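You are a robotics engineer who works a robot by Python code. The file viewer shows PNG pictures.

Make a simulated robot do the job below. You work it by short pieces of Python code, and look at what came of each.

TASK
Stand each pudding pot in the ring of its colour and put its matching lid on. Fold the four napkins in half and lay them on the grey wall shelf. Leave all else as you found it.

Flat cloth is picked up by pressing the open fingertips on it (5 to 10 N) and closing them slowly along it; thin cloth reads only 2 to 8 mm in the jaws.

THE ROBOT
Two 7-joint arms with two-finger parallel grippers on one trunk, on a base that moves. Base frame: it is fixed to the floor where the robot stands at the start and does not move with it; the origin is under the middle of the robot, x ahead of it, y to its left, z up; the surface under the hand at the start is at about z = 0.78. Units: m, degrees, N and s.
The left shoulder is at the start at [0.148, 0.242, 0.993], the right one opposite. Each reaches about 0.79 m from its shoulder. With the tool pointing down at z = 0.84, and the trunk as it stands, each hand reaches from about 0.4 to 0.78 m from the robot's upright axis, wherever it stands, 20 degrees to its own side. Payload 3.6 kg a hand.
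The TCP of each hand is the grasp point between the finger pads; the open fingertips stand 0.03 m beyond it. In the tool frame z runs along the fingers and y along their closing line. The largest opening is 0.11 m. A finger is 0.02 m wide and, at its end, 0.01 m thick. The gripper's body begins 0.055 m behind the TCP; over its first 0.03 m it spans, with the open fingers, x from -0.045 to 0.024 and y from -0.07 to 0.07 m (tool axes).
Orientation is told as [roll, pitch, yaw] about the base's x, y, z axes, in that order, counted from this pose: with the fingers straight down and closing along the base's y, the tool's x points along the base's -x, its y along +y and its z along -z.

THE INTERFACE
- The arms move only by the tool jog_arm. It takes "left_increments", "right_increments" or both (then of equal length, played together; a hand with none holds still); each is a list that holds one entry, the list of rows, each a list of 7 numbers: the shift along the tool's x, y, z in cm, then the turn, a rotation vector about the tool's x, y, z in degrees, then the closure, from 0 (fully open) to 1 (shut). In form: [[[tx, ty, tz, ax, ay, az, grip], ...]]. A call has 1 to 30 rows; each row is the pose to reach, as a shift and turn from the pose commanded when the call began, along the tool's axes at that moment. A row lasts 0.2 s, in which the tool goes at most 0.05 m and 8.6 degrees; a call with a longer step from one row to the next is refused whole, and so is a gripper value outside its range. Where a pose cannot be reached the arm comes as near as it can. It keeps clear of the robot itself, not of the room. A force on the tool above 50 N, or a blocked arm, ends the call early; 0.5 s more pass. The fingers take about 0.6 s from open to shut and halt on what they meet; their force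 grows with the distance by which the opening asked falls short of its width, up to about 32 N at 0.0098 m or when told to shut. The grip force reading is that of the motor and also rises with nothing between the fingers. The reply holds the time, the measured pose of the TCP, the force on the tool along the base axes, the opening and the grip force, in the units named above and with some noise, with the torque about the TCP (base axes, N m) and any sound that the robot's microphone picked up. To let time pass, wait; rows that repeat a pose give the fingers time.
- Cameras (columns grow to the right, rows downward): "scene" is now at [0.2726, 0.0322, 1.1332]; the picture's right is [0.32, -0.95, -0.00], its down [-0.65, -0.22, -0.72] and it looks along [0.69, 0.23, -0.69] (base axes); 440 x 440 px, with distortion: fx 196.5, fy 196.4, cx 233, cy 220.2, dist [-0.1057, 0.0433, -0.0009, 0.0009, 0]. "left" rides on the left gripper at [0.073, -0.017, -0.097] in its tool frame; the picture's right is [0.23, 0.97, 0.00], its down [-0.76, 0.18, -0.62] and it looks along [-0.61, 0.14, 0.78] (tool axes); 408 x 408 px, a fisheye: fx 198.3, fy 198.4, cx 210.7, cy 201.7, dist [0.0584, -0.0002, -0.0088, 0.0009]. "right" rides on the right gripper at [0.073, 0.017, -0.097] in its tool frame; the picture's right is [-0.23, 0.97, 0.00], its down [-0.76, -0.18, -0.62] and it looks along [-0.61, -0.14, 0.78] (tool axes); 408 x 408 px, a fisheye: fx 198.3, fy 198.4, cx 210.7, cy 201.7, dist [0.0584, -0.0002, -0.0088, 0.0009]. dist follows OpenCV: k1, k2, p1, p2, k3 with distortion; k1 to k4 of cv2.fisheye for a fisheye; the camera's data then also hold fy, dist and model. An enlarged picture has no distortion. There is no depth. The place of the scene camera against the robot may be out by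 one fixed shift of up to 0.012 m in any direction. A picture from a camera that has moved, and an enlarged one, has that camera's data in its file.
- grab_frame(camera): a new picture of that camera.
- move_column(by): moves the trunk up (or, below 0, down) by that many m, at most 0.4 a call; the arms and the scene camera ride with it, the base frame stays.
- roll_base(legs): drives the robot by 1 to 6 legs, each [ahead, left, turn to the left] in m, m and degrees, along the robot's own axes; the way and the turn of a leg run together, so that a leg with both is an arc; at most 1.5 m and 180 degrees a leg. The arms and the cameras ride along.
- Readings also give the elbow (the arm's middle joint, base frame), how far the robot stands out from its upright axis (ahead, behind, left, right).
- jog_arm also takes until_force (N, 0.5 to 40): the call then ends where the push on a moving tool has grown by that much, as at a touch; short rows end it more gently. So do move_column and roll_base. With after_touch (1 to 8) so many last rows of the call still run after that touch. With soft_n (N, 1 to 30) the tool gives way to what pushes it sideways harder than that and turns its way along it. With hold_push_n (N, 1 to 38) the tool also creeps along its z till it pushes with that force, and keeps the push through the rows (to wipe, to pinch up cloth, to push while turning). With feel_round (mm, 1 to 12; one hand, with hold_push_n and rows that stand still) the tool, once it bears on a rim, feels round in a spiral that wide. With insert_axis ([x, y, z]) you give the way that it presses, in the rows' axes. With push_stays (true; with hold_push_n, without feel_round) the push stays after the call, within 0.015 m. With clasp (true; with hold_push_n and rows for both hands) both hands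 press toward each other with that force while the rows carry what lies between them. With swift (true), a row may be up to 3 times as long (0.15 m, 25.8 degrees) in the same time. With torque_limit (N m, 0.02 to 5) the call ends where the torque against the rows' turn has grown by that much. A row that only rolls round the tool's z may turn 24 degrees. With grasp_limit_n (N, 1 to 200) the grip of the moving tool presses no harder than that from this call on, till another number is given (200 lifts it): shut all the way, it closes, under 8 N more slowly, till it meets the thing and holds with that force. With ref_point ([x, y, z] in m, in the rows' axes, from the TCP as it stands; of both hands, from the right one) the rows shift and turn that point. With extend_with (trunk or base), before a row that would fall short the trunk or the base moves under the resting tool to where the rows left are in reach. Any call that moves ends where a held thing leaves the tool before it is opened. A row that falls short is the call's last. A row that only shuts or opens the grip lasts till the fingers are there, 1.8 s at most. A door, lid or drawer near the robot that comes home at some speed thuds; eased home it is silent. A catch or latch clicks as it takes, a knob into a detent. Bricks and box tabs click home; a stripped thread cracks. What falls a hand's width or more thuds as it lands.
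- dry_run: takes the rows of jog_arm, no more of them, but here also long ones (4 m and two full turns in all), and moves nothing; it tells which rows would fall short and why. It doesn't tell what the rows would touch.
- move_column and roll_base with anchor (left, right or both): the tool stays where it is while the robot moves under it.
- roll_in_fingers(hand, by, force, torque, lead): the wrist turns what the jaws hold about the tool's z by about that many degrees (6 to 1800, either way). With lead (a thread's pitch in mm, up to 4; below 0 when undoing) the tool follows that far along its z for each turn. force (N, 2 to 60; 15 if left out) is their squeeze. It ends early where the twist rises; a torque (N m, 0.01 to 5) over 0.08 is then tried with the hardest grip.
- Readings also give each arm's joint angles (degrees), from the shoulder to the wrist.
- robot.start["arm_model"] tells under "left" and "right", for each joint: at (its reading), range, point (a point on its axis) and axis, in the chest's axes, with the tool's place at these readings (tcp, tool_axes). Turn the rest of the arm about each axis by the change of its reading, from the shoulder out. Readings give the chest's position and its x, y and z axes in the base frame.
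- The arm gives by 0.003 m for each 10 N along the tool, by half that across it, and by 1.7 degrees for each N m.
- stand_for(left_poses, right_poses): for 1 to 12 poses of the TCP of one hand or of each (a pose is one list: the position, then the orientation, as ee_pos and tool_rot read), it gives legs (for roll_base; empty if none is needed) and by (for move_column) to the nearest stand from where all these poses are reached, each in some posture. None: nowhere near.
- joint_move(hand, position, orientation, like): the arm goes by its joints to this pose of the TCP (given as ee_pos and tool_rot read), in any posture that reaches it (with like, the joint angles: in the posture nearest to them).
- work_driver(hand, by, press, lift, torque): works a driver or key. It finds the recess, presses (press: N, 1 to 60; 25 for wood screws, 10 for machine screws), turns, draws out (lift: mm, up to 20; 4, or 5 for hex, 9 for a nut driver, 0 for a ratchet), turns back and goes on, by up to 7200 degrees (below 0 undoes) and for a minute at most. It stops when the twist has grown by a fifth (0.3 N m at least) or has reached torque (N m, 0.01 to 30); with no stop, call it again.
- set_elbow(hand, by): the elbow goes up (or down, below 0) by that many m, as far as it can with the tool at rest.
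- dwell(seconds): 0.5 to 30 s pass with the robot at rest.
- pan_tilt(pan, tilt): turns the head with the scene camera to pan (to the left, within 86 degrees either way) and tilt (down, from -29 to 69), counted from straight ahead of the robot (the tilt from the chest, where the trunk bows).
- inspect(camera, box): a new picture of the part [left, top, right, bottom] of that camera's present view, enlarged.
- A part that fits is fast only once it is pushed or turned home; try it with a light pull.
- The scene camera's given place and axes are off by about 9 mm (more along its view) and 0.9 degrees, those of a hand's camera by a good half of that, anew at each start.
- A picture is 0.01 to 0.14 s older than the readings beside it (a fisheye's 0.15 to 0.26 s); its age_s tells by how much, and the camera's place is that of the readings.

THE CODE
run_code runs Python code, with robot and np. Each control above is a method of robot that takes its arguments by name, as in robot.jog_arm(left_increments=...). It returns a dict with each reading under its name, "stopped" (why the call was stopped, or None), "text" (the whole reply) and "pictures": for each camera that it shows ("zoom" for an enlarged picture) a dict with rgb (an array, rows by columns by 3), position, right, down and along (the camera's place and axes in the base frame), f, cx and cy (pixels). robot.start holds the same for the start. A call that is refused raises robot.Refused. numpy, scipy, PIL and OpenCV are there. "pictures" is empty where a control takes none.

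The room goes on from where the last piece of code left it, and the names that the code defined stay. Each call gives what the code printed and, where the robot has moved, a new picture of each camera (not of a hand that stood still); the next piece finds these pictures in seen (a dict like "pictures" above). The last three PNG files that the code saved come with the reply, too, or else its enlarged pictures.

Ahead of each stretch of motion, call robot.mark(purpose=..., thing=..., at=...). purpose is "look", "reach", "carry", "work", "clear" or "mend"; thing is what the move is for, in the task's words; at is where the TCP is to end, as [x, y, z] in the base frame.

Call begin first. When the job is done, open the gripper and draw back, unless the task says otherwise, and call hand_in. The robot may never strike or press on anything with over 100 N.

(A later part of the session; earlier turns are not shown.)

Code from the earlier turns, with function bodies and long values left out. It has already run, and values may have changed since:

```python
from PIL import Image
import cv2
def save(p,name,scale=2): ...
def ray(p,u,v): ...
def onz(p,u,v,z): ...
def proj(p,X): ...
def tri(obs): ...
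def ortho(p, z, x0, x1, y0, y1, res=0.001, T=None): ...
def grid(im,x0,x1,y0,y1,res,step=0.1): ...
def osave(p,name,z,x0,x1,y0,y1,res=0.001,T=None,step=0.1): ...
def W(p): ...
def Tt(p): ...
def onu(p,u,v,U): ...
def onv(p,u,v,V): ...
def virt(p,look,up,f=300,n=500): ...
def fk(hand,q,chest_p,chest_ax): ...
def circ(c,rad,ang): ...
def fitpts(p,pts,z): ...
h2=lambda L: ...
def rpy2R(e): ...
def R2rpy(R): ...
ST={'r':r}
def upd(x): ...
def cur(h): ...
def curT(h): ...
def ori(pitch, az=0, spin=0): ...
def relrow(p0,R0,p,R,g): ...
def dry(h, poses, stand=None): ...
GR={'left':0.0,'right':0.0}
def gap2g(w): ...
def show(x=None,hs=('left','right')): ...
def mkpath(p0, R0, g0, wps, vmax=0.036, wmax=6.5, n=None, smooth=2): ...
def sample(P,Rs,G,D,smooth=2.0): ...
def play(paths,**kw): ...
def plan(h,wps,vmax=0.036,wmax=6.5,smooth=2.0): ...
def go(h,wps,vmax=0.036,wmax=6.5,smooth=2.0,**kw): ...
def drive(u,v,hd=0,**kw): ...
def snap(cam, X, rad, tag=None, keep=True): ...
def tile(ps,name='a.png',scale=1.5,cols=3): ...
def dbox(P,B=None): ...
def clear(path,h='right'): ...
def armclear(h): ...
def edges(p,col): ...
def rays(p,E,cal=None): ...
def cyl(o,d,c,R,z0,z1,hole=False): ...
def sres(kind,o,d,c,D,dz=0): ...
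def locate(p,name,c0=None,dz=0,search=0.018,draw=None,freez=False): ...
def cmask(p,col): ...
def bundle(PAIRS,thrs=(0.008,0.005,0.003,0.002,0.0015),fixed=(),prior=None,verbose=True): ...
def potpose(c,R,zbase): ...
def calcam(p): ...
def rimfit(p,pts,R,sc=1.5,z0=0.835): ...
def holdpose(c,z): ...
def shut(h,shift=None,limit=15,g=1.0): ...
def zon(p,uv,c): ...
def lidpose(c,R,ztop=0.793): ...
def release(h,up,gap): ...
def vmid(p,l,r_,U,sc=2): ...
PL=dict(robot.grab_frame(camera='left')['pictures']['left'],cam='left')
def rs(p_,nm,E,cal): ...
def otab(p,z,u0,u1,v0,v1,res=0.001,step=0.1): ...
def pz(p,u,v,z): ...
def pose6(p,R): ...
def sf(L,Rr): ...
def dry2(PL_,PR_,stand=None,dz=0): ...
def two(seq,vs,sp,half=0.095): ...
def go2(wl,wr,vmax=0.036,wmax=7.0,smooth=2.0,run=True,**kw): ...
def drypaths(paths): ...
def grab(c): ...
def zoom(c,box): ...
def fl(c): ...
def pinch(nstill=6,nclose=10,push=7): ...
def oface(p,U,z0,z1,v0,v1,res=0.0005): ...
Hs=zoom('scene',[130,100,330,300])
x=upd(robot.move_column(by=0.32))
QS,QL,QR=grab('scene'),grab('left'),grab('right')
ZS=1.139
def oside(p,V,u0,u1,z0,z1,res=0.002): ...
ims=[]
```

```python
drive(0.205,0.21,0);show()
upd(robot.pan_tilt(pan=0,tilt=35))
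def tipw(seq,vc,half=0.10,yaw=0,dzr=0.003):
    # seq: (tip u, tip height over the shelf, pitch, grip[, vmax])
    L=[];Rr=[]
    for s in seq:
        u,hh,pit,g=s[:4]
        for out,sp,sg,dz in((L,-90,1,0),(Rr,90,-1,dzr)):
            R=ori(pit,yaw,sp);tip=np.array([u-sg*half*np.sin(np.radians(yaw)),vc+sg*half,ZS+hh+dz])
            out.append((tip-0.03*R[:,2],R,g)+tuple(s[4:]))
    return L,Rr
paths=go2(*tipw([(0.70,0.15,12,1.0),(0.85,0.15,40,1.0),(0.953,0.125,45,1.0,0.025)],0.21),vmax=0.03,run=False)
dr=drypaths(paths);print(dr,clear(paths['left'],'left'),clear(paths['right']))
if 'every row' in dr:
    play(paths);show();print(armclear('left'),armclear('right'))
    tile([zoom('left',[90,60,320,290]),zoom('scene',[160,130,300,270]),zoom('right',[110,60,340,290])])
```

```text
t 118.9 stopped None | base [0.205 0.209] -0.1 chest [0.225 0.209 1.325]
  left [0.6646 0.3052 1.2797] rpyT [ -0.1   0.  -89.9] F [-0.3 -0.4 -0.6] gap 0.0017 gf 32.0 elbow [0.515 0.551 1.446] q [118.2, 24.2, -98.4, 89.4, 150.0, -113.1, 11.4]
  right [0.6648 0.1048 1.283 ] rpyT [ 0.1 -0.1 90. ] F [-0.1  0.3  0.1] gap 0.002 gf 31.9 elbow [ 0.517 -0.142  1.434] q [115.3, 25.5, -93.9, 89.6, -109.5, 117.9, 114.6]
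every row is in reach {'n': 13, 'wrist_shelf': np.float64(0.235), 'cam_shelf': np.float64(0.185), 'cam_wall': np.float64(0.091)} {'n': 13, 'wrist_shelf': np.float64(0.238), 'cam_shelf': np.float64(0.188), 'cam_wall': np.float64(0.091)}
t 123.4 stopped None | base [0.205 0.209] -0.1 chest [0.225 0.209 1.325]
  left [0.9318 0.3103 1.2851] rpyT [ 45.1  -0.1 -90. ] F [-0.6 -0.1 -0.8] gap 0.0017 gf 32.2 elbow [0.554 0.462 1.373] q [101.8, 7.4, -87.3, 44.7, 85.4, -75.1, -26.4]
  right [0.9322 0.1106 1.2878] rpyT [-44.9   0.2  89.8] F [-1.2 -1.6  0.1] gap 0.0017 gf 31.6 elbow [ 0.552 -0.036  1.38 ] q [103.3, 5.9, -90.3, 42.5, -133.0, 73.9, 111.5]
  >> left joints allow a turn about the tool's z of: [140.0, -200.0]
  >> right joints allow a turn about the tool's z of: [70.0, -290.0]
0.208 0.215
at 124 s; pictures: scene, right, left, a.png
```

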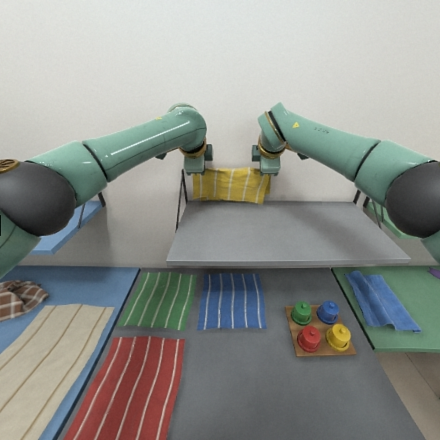

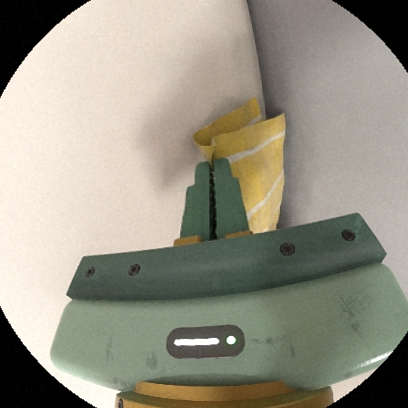

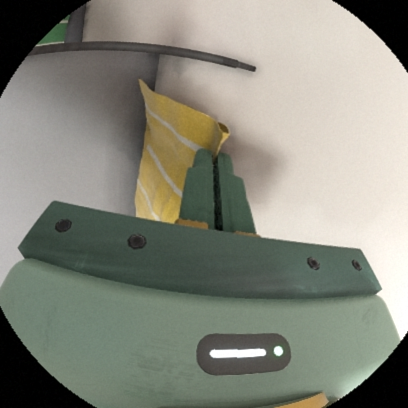

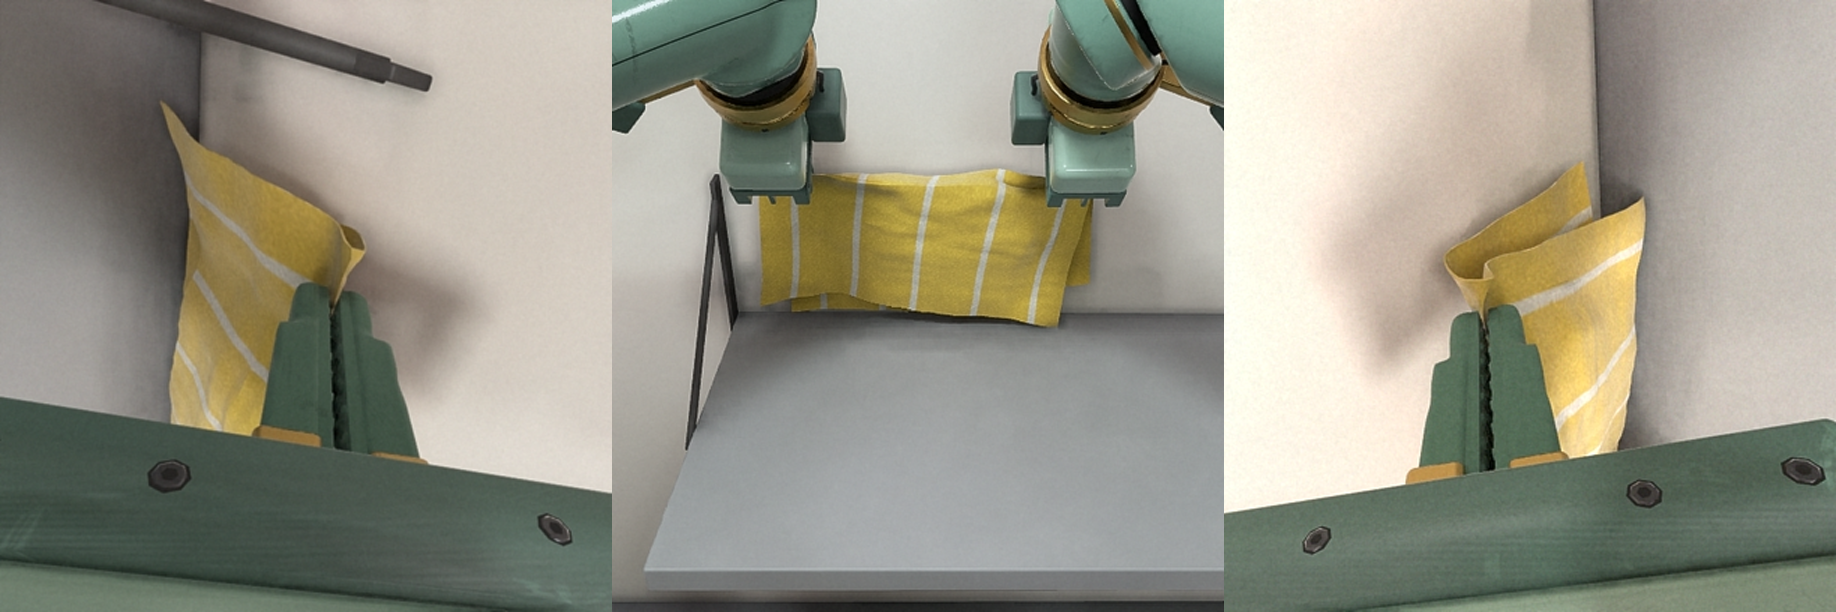

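```python
a_,b_,c_=zoom('left',[90,60,320,290]),zoom('scene',[160,130,300,270]),zoom('right',[110,60,340,290])
sb=440/612;sh=408/612
print('right corner',Tt(tri([(calcam(c_),421*sh,198*sh),(calcam(b_),446*sb,326*sb)])[0]),'left corner',Tt(tri([(calcam(a_),163*sh,100*sh),(calcam(b_),150*sb,305*sb)])[0]))
paths=go2(*tipw([(0.94,0.098,45,1.0),(0.912,0.06,45,1.0),(0.88,0.03,45,1.0),(0.848,0.02,45,1.0)],0.21),vmax=0.014,run=False)
play(paths);show()
tile([zoom('left',[90,60,320,290]),zoom('scene',[160,130,300,270]),zoom('right',[110,60,340,290])])
```

```text
right corner [0.95764064 0.10208614 1.14242899] left corner [0.95163387 0.34727011 1.16038952]
t 129.8 stopped None | base [0.205 0.209] -0.1 chest [0.225 0.209 1.327]
  left [0.8267 0.3098 1.1802] rpyT [ 44.8   0.  -89.9] F [-0.4 -0.1 -0.7] gap 0.0017 gf 32.2 elbow [0.54  0.555 1.339] q [95.9, 24.8, -96.2, 88.9, 73.0, -80.9, 7.5]
  right [0.8263 0.1098 1.1828] rpyT [-45.1  -0.2  90.1] F [-1.  -1.7 -0.1] gap 0.0017 gf 32.5 elbow [ 0.539 -0.136  1.343] q [96.8, 24.4, -97.1, 88.8, -152.5, 80.0, 142.1]
  >> left joints allow a turn about the tool's z of: [180.0, -170.0]
  >> right joints allow a turn about the tool's z of: [40.0, -350.0]
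at 130 s; pictures: scene, right, left, a.png
```

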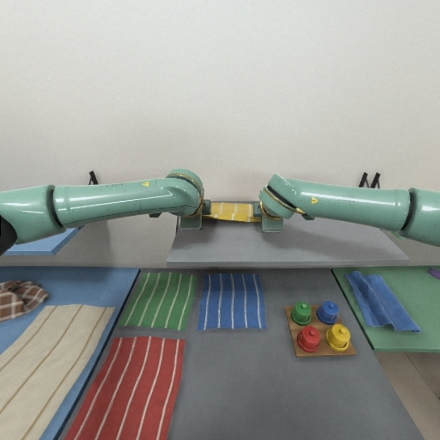

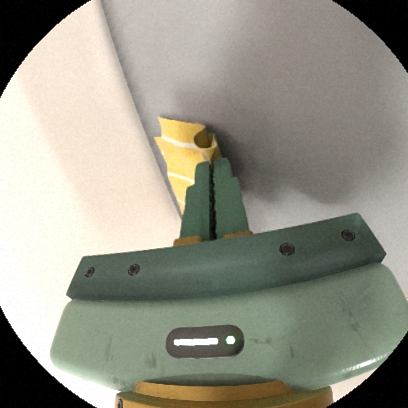

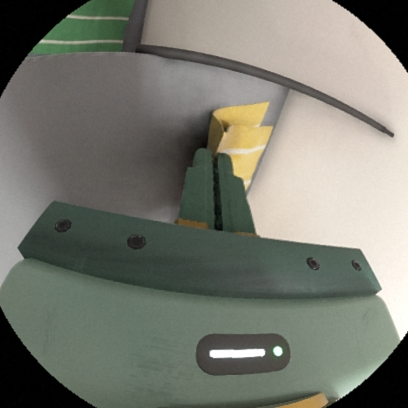

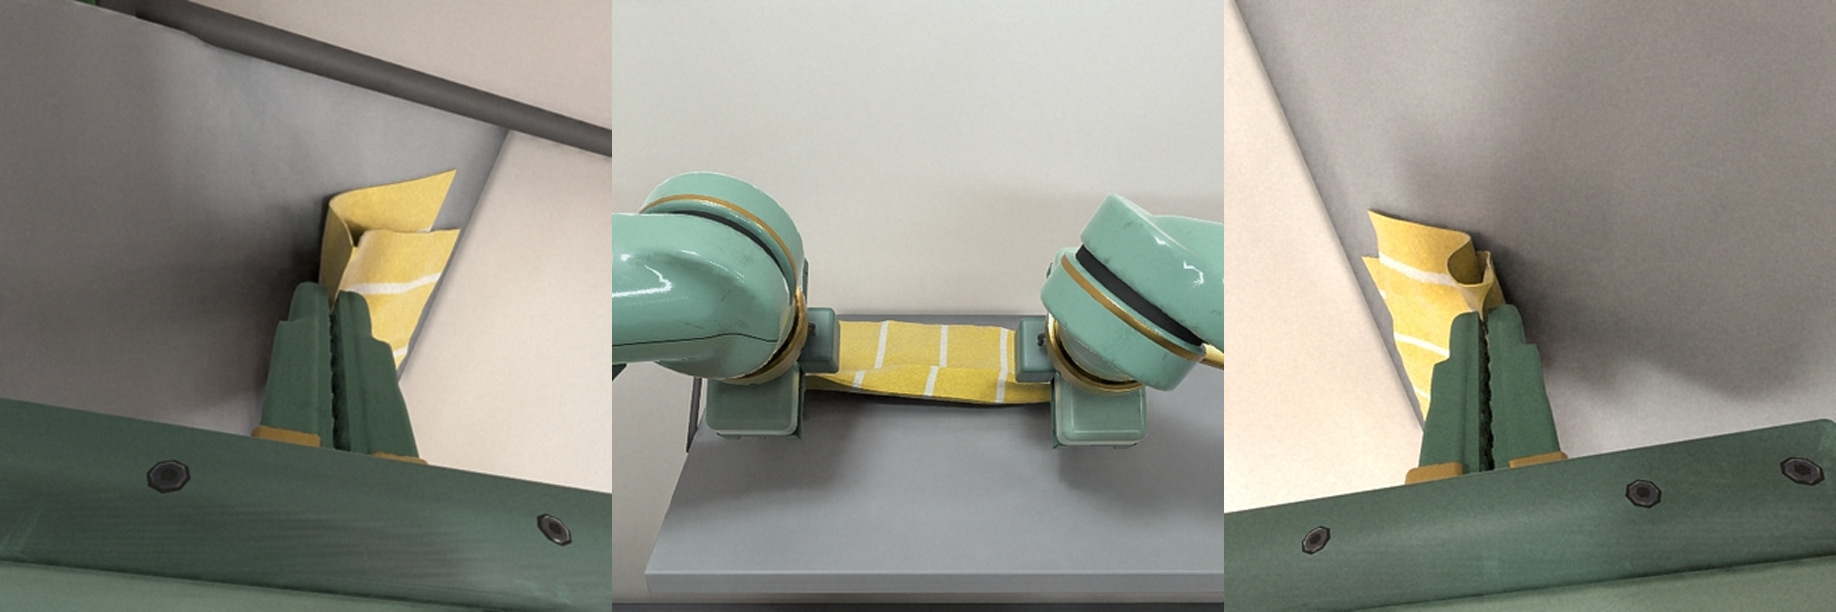

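```python
GH=gap2g(0.028)
robot.mark(purpose='clear',thing='yellow napkin',at=list(W([0.70,0.11,1.25])))
go2(*tipw([(0.838,0.021,45,1.0)],0.21),vmax=0.01,smooth=1.0)
rows=[[0,0,0,0,0,0,g_] for g_ in(0.93,0.84,GH)];upd(robot.jog_arm(left_increments=[rows],right_increments=[rows]));GR['left']=GR['right']=GH;show()
tile([zoom('left',[90,60,320,290]),zoom('scene',[160,130,300,270]),zoom('right',[110,60,340,290])])
```

```text
t 133.2 stopped None | base [0.205 0.209] -0.1 chest [0.225 0.209 1.325]
  left [0.8168 0.3096 1.1816] rpyT [ 45.1  -0.1 -89.9] F [-0.8 -0.1 -0.8] gap 0.0275 gf 0.0 elbow [0.538 0.56  1.344] q [97.7, 25.7, -97.9, 92.0, 73.4, -81.5, 10.3]
  right [0.8172 0.1093 1.1844] rpyT [-45.   -0.2  90.1] F [-1.2 -1.5  0.1] gap 0.0275 gf 0.0 elbow [ 0.537 -0.14   1.349] q [98.7, 25.2, -98.8, 91.5, -151.7, 80.4, 143.9]
  >> left joints allow a turn about the tool's z of: [190.0, -170.0]
  >> right joints allow a turn about the tool's z of: [40.0, -350.0]
at 133 s; pictures: scene, right, left, a.png
```

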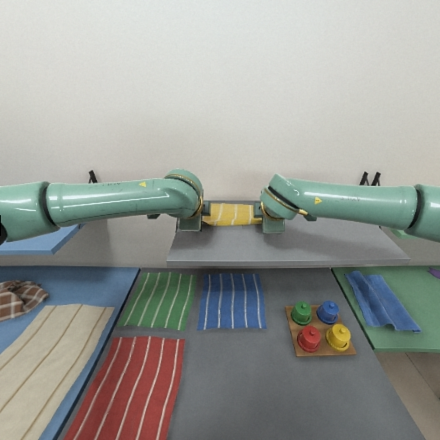

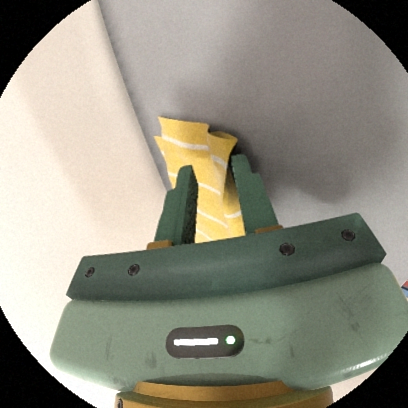

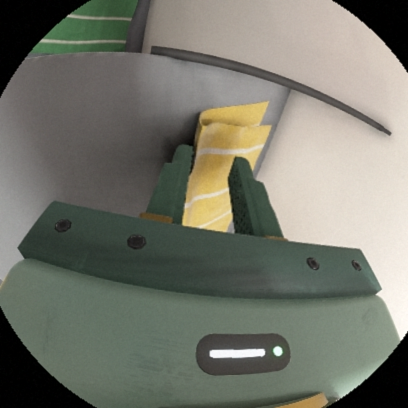

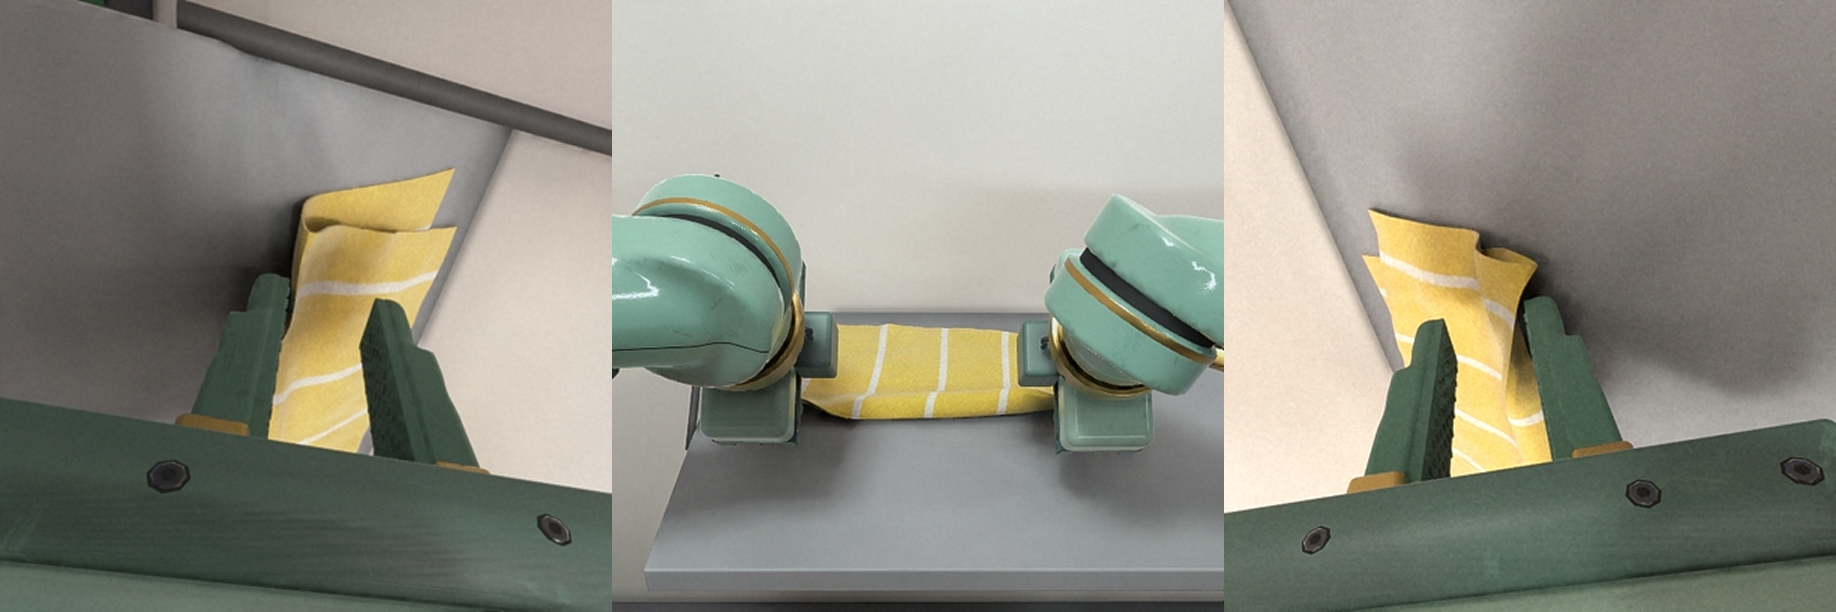

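```python
def tcpw(seq,vc,half=0.10):
    return [([u,vc+half,z],ori(pit,0,-90),g) for u,z,pit,g in seq],[([u,vc-half,z+0.003],ori(pit,0,90),g) for u,z,pit,g in seq]
def cat(*a): return sum([x[0] for x in a],[]),sum([x[1] for x in a],[])
GO=gap2g(0.046)
wl,wr=cat(tipw([(0.80,0.032,45,GH,0.015),(0.69,0.05,35,GO)],0.21),tcpw([(0.58,1.15,12,GO),(0.56,0.96,0,GO)],0.25))
paths=go2(wl,wr,run=False);dr=drypaths(paths);print(dr)
def bodyclear(path,B=None):
    pts=np.array([[x,y,z] for x in(-0.045,0.024) for y in np.linspace(-0.07,0.07,5) for z in(-0.055,-0.085,-0.12)]+[[0,y,z] for y in(-0.03,0.03) for z in(0.03,0,-0.03)])
    return round(min(dbox(p+pts@R.T,B).min() for p,R,g in path),3)
SH=(np.array([0.685,-1.3,1.117]),np.array([0.99,1.4,1.139]))
print(bodyclear(paths['left'][3:]),clear(paths['left'],'left'))
if 'every row' in dr:
    play(paths);show()
    Y1=zoom('scene',[165,150,305,290]);Image.fromarray(otab(Y1,ZS+0.004,0.66,1.02,0.0,0.42,0.0005,0.05)).save('b.png');tile([Y1],scale=2)
```

```text
every row is in reach
0.013 {'n': 17, 'wrist_shelf': np.float64(0.075), 'cam_shelf': np.float64(0.078), 'cam_wall': np.float64(0.21)}
t 137.7 stopped None | base [0.205 0.209] -0.1 chest [0.225 0.21  1.325]
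  left [0.5603 0.3521 0.9599] rpyT [ -0.1   0.3 -90.3] F [-0.3 -0.1 -0.1] gap 0.0449 gf 0.2 elbow [0.503 0.615 1.254] q [79.9, 36.8, -108.7, 114.7, 92.7, -84.6, 17.6]
  right [0.5602 0.1498 0.9629] rpyT [-0.2  0.4 89.9] F [0.1 0.2 0.3] gap 0.0445 gf 0.1 elbow [ 0.53  -0.125  1.236] q [77.3, 22.2, -104.6, 107.4, -137.6, 90.4, 153.1]
  >> left joints allow a turn about the tool's z of: [190.0, -150.0]
  >> right joints allow a turn about the tool's z of: [40.0, -340.0]
at 138 s; pictures: scene, right, left, b.png, a.png
```

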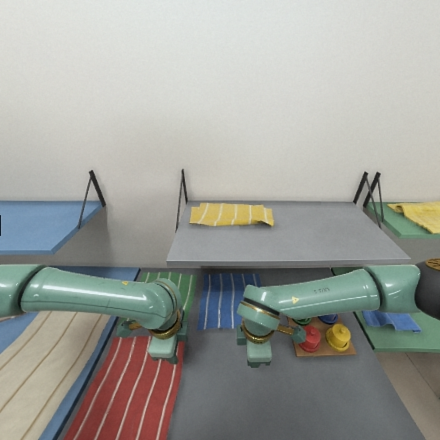

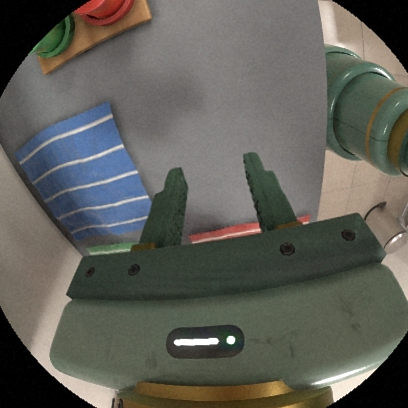

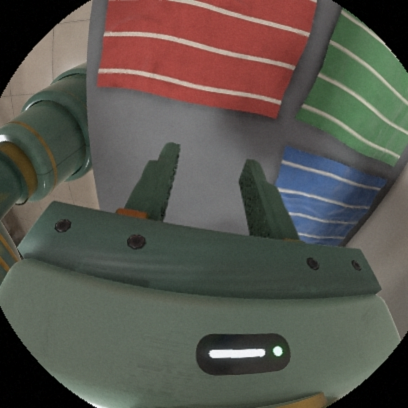

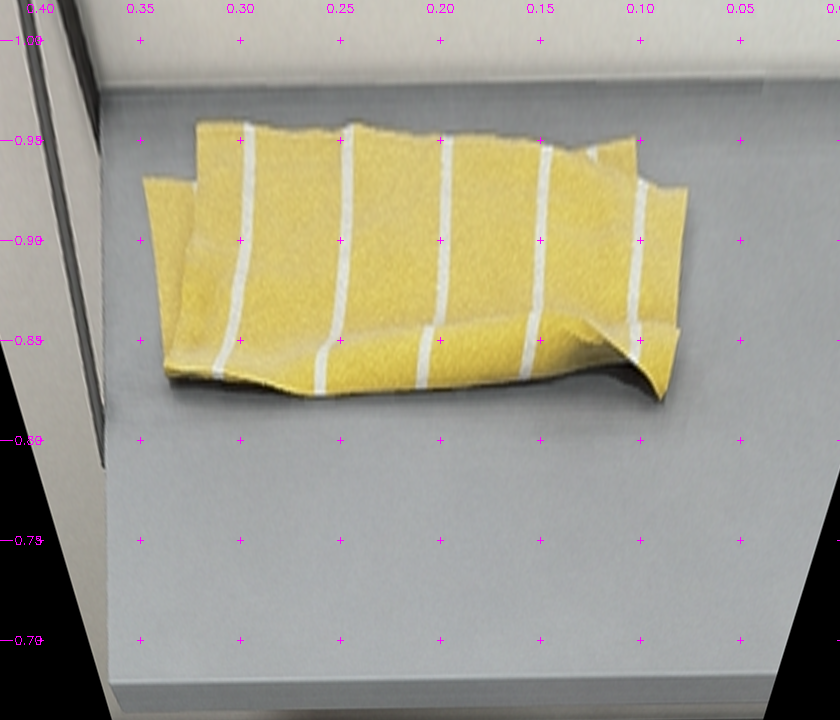

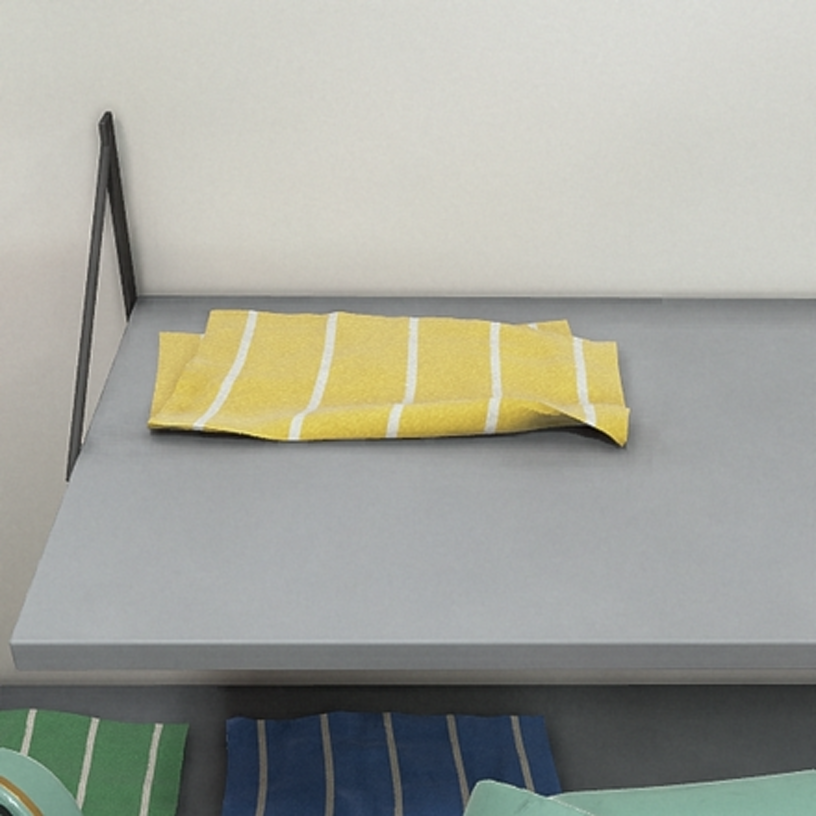

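```python
def enh(p,s=2.2,k=4):
    im=np.asarray(p['rgb']).astype(np.float32);g=cv2.GaussianBlur(im,(0,0),1.2);b=cv2.GaussianBlur(im,(0,0),25)
    return np.clip(b+(g-b)*k,0,255).astype(np.uint8)
z1=zoom('scene',[185,175,255,245]);z2=zoom('scene',[220,175,290,245]);z3=zoom('left',[270,135,390,255]);z4=zoom('left',[95,0,225,130]);z5=zoom('right',[20,90,160,230])
tile([z1,z2,enh(z3,k=3),enh(z4,k=3),enh(z5,k=3),enh(z2,k=2)])
```

```text
at 138 s; pictures: a.png
```

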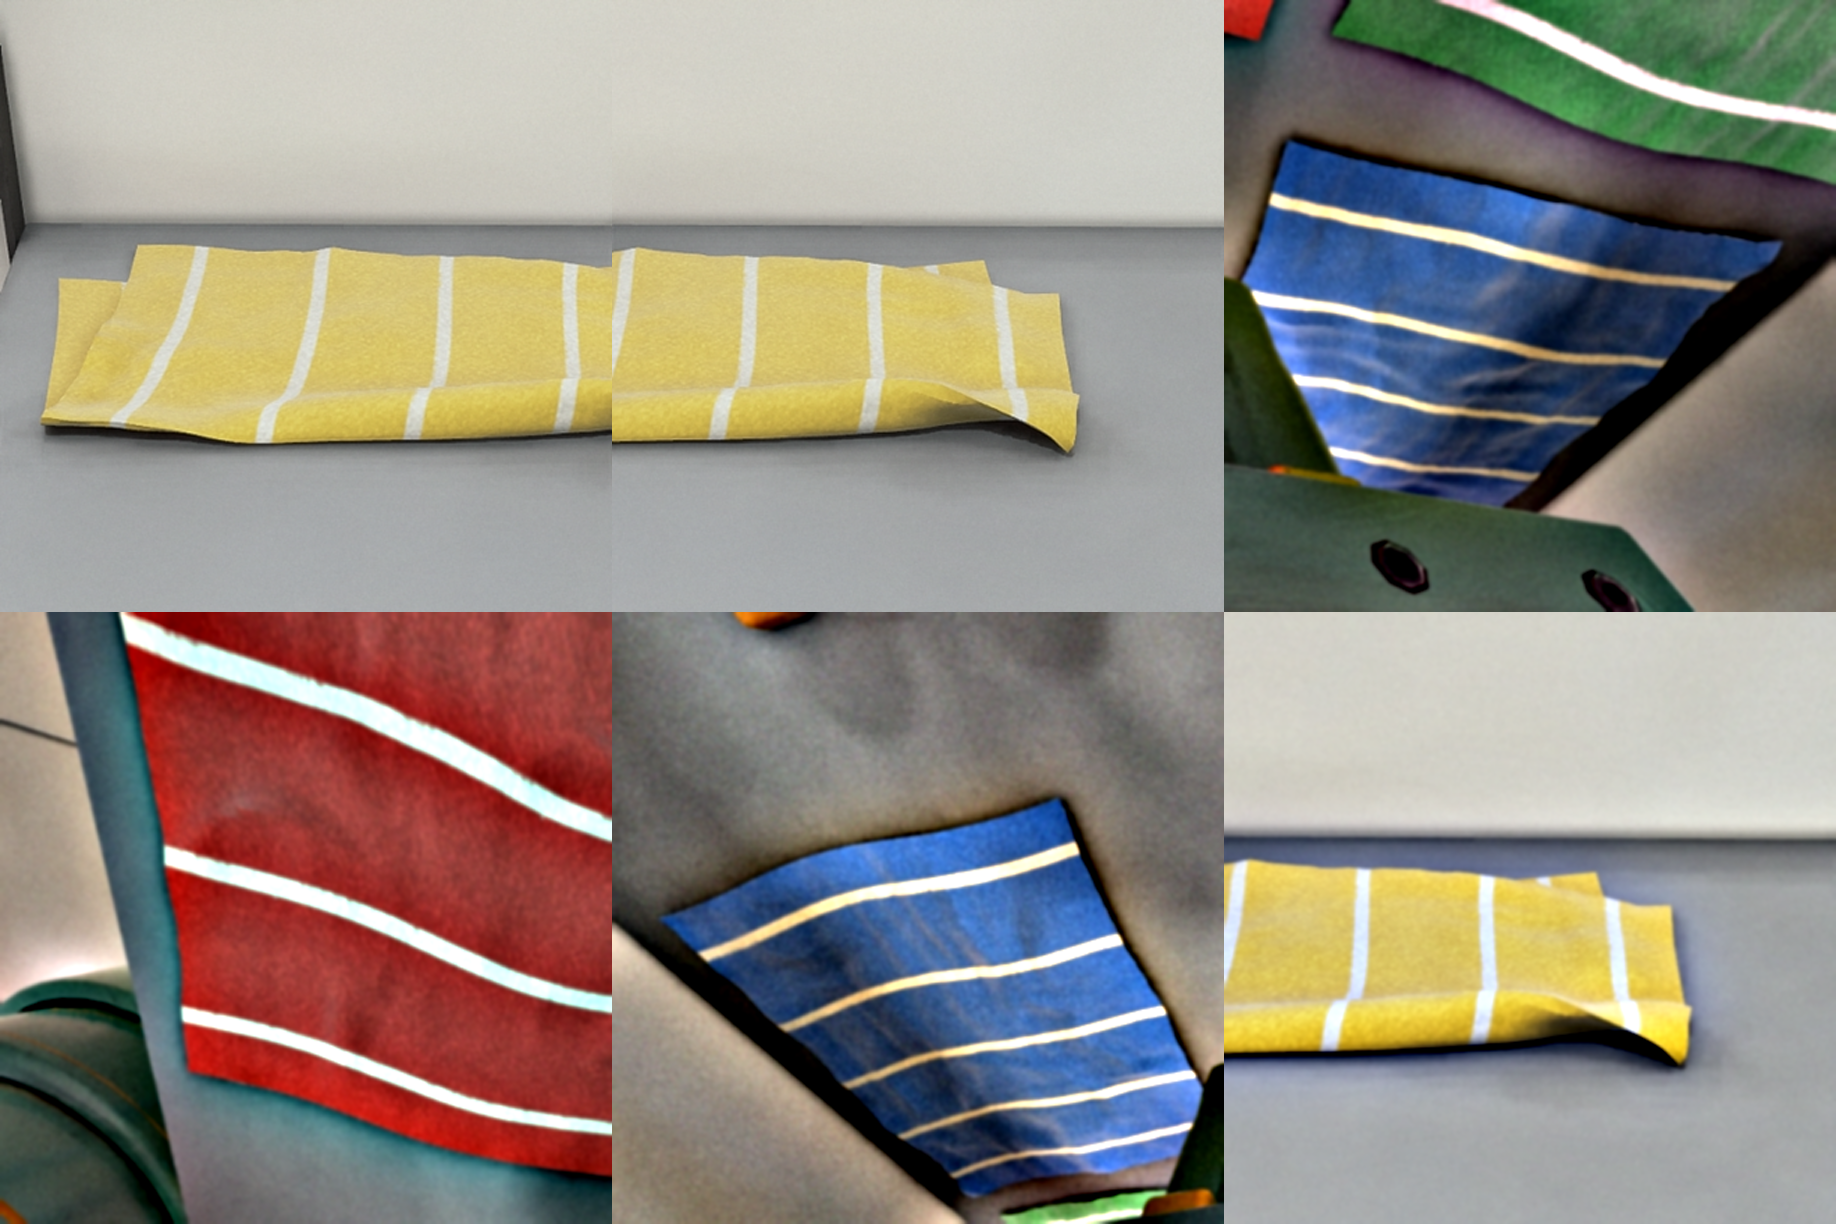

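```python
QS,QL=grab('scene'),grab('left')
Image.fromarray(np.hstack([otab(p_,0.784,0.36,1.0,0.30,0.68,0.0008,0.05) for p_ in(QL,QS,PL)])).save('b.png')
for st in[(0.16,0.36,0),(0.15,0.42,0),(0.15,0.48,0)]:
    wl,wr=tcpw([(0.525,0.90,0,GO),(0.525,0.81,0,GO),(0.53,1.0,0,GO),(0.56,1.29,10,GO)],0.487)
    print(st,dry2([w[:2] for w in wl],[w[:2] for w in wr],st)[:300])
for st in[(0.21,0.02,0),(0.205,0.02,-8),(0.20,0.04,-12),(0.21,0.0,-4)]:
    wl,wr=tipw([(0.70,0.15,12,1.0),(0.85,0.15,40,1.0),(0.953,0.125,45,1.0),(0.84,0.02,45,1)],-0.075)
    print(st,dry2([w[:2] for w in wl],[w[:2] for w in wr],st)[:300])
```

```text
(0.16, 0.36, 0) every row is in reach
(0.15, 0.42, 0) every row is in reach
(0.15, 0.48, 0) every row is in reach
(0.21, 0.02, 0) every row is in reach
(0.205, 0.02, -8) every row is in reach
(0.2, 0.04, -12) right hand would fall short: row 3 (row 3: the arm is stretched; short by 0.02 m and 1.0 degrees; another posture of the arm reaches the last pose; with extend_with the robot looks for a place from which the rows are in reach)
(0.21, 0.0, -4) every row is in reach
at 138 s; pictures: scene, b.png
```

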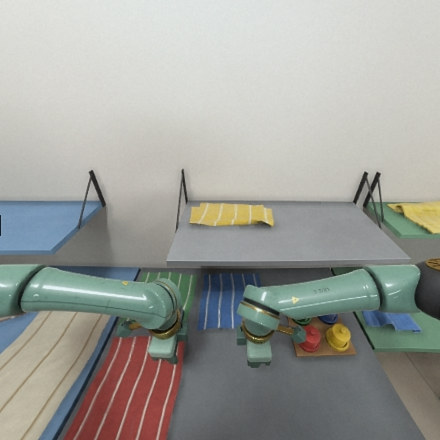

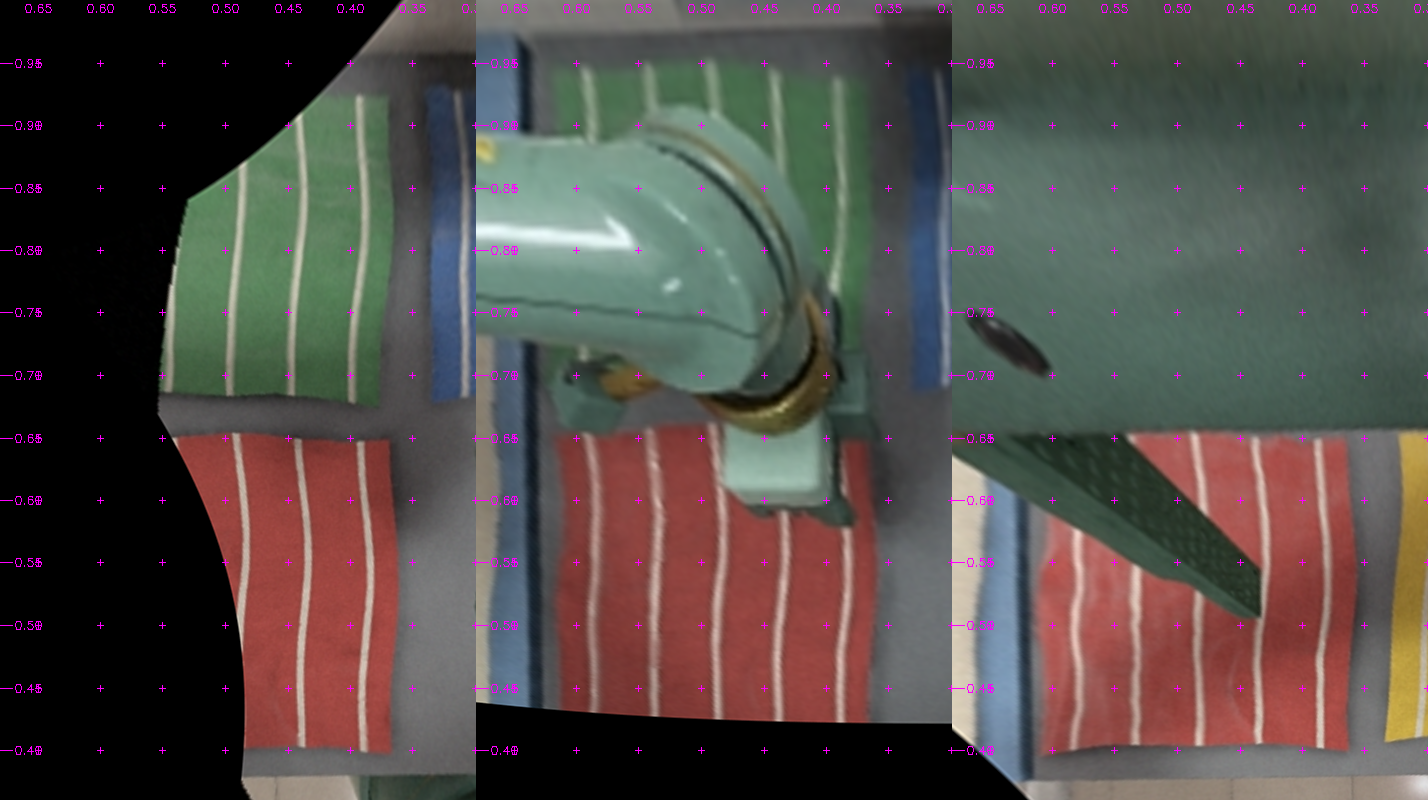

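```python
robot.mark(purpose='reach',thing='red napkin',at=list(W([0.514,0.388,0.812])))
x,y,a=ST['r']['robot x, y, heading']
upd(robot.roll_base(legs=[[-0.05,0.21,0.0]]));show()
GO=gap2g(0.05)
paths=go2(*tcpw([(0.515,0.86,0,GO)],0.486,0.099),run=False);dr=drypaths(paths);print(dr)
if 'every row' in dr: play(paths);show()
QS,QL,QR=grab('scene'),grab('left'),grab('right')
Image.fromarray(np.hstack([otab(p_,0.783,0.36,0.72,0.32,0.66,0.0006,0.05) for p_ in(QL,QR)])).save('b.png')
```

```text
t 140.1 stopped None | base [0.155 0.423] -0.2 chest [0.174 0.423 1.325]
  left [0.5093 0.5661 0.9598] rpyT [  0.    0.2 -90.2] F [-0.2 -0.3 -0.7] gap 0.0449 gf 0.0 elbow [0.452 0.829 1.254] q [79.9, 36.8, -108.7, 114.7, 92.8, -84.6, 17.6]
  right [0.5101 0.3638 0.9631] rpyT [-0.1  0.2 90. ] F [-0.2  0.2  0.1] gap 0.0445 gf 0.0 elbow [0.48  0.088 1.235] q [77.2, 22.4, -104.5, 107.4, -137.5, 90.3, 152.9]
every row is in reach
t 141.6 stopped None | base [0.155 0.423] -0.2 chest [0.174 0.422 1.325]
  left [0.5153 0.5849 0.8598] rpyT [ -0.2   0.3 -90.3] F [-0.  -0.1 -0.3] gap 0.0479 gf 0.2 elbow [0.434 0.82  1.197] q [67.3, 34.9, -109.7, 100.3, 80.4, -73.8, 7.1]
  right [0.5146 0.386  0.8628] rpyT [-0.2  0.  89.8] F [0.2 0.  0.1] gap 0.049 gf 0.1 elbow [0.463 0.126 1.172] q [65.1, 15.0, -106.4, 89.8, -142.3, 81.0, 151.5]
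  >> left joints allow a turn about the tool's z of: [180.0, -170.0]
  >> right joints allow a turn about the tool's z of: [40.0, -340.0]
at 142 s; pictures: scene, right, left, b.png
```

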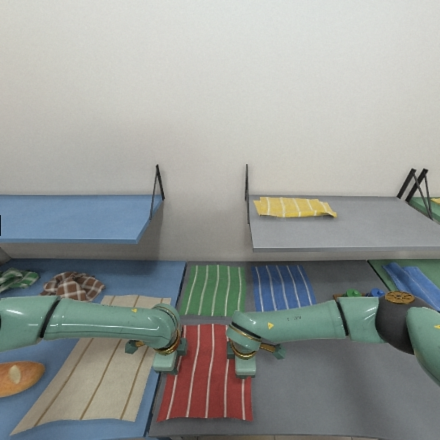

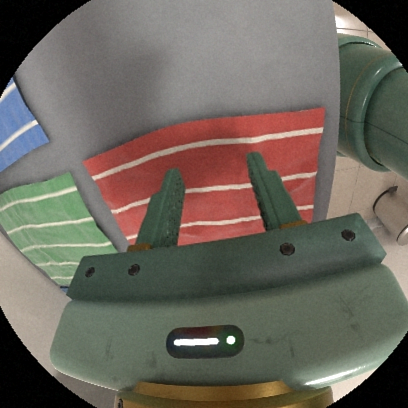

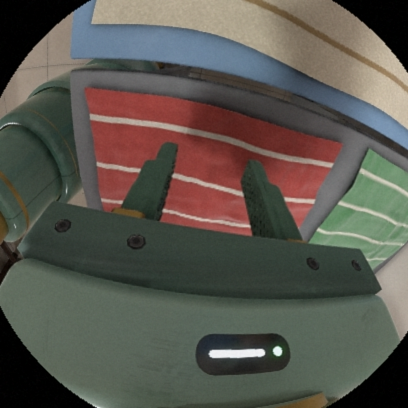

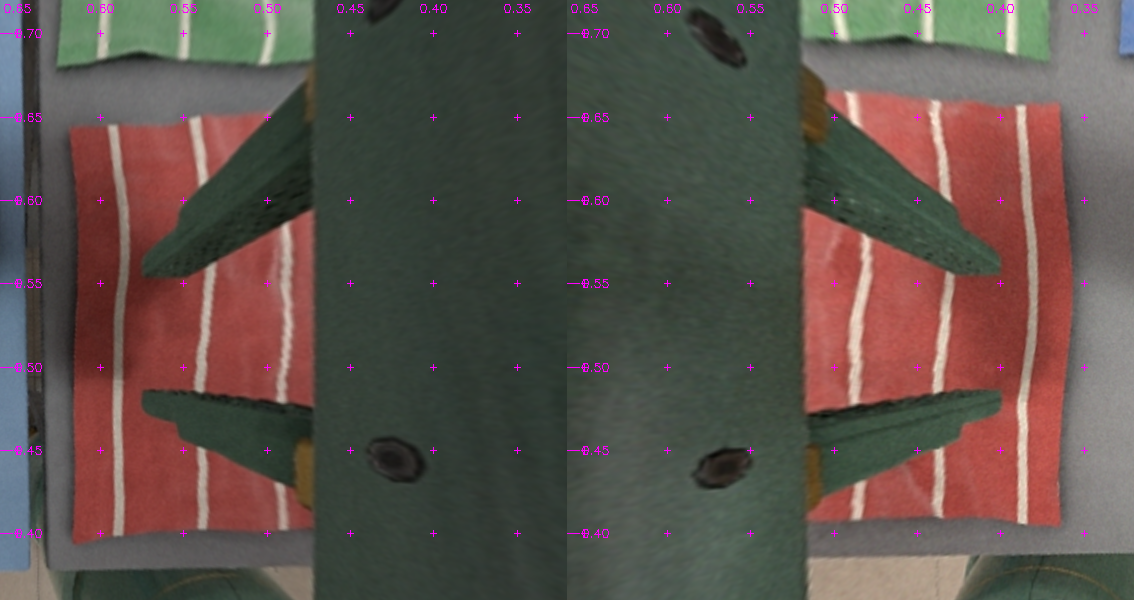

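```python
gl=np.array([0.510,0.586,0.816]);gr=np.array([0.520,0.386,0.820]);yaw=0.5
RL=ori(0,yaw,-90);RR=ori(0,yaw,90)
go2([(gl+[0,0,0.015],RL,GO),(gl,RL,GO,0.012)],[(gr+[0,0,0.015],RR,GO),(gr,RR,GO,0.012)]);show()
robot.mark(purpose='work',thing='red napkin',at=list(W([0.52,0.386,0.812])))
x=pinch(nstill=5,nclose=10,push=8);show()
if x['stopped']:
    rows=[[0,0,0,0,0,0,1.0]]*2;x=upd(robot.jog_arm(left_increments=[rows],right_increments=[rows]));show()
QS,QL,QR=grab('scene'),grab('left'),grab('right')
tile([zoom('left',[170,100,270,200]),zoom('scene',[150,315,270,435]),zoom('right',[165,105,265,205])])
Image.fromarray(np.hstack([otab(p_,0.783,0.36,0.72,0.32,0.66,0.0006,0.05) for p_ in(QL,QS,QR)])).save('b.png')
```

```text
t 142.8 stopped None | base [0.155 0.423] -0.2 chest [0.174 0.422 1.325]
  left [0.5103 0.5856 0.816 ] rpyT [  0.2  -0.1 -89.3] F [-0.1 -0.3 -0.4] gap 0.0479 gf 0.1 elbow [0.426 0.809 1.171] q [61.7, 32.6, -109.8, 93.5, 75.0, -68.3, 5.0]
  right [0.5201 0.3863 0.8203] rpyT [ 0.   0.  90.6] F [0.1 0.3 0.3] gap 0.049 gf 0.1 elbow [0.451 0.141 1.149] q [60.2, 12.3, -106.4, 80.3, -142.2, 76.0, 148.0]
  >> left joints allow a turn about the tool's z of: [180.0, -170.0]
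  >> right joints allow a turn about the tool's z of: [40.0, -340.0]
t 153.0 stopped None | base [0.155 0.423] -0.2 chest [0.173 0.422 1.325]
  left [0.5089 0.5848 0.8105] rpyT [  0.   -0.1 -89.1] F [-2.9  1.1  9.5] gap 0.002 gf 14.3 elbow [0.425 0.806 1.167] q [60.8, 32.1, -109.4, 92.1, 75.0, -67.8, 4.3]
  right [0.5195 0.3871 0.8131] rpyT [ 0.  -0.2 90.8] F [0.2 0.3 8.4] gap 0.0071 gf 16.6 elbow [0.447 0.144 1.144] q [59.2, 11.8, -106.1, 78.5, -142.1, 74.9, 147.2]
  >> left joints allow a turn about the tool's z of: [180.0, -170.0]
  >> right joints allow a turn about the tool's z of: [40.0, -340.0]
at 153 s; pictures: scene, right, left, a.png, b.png
```

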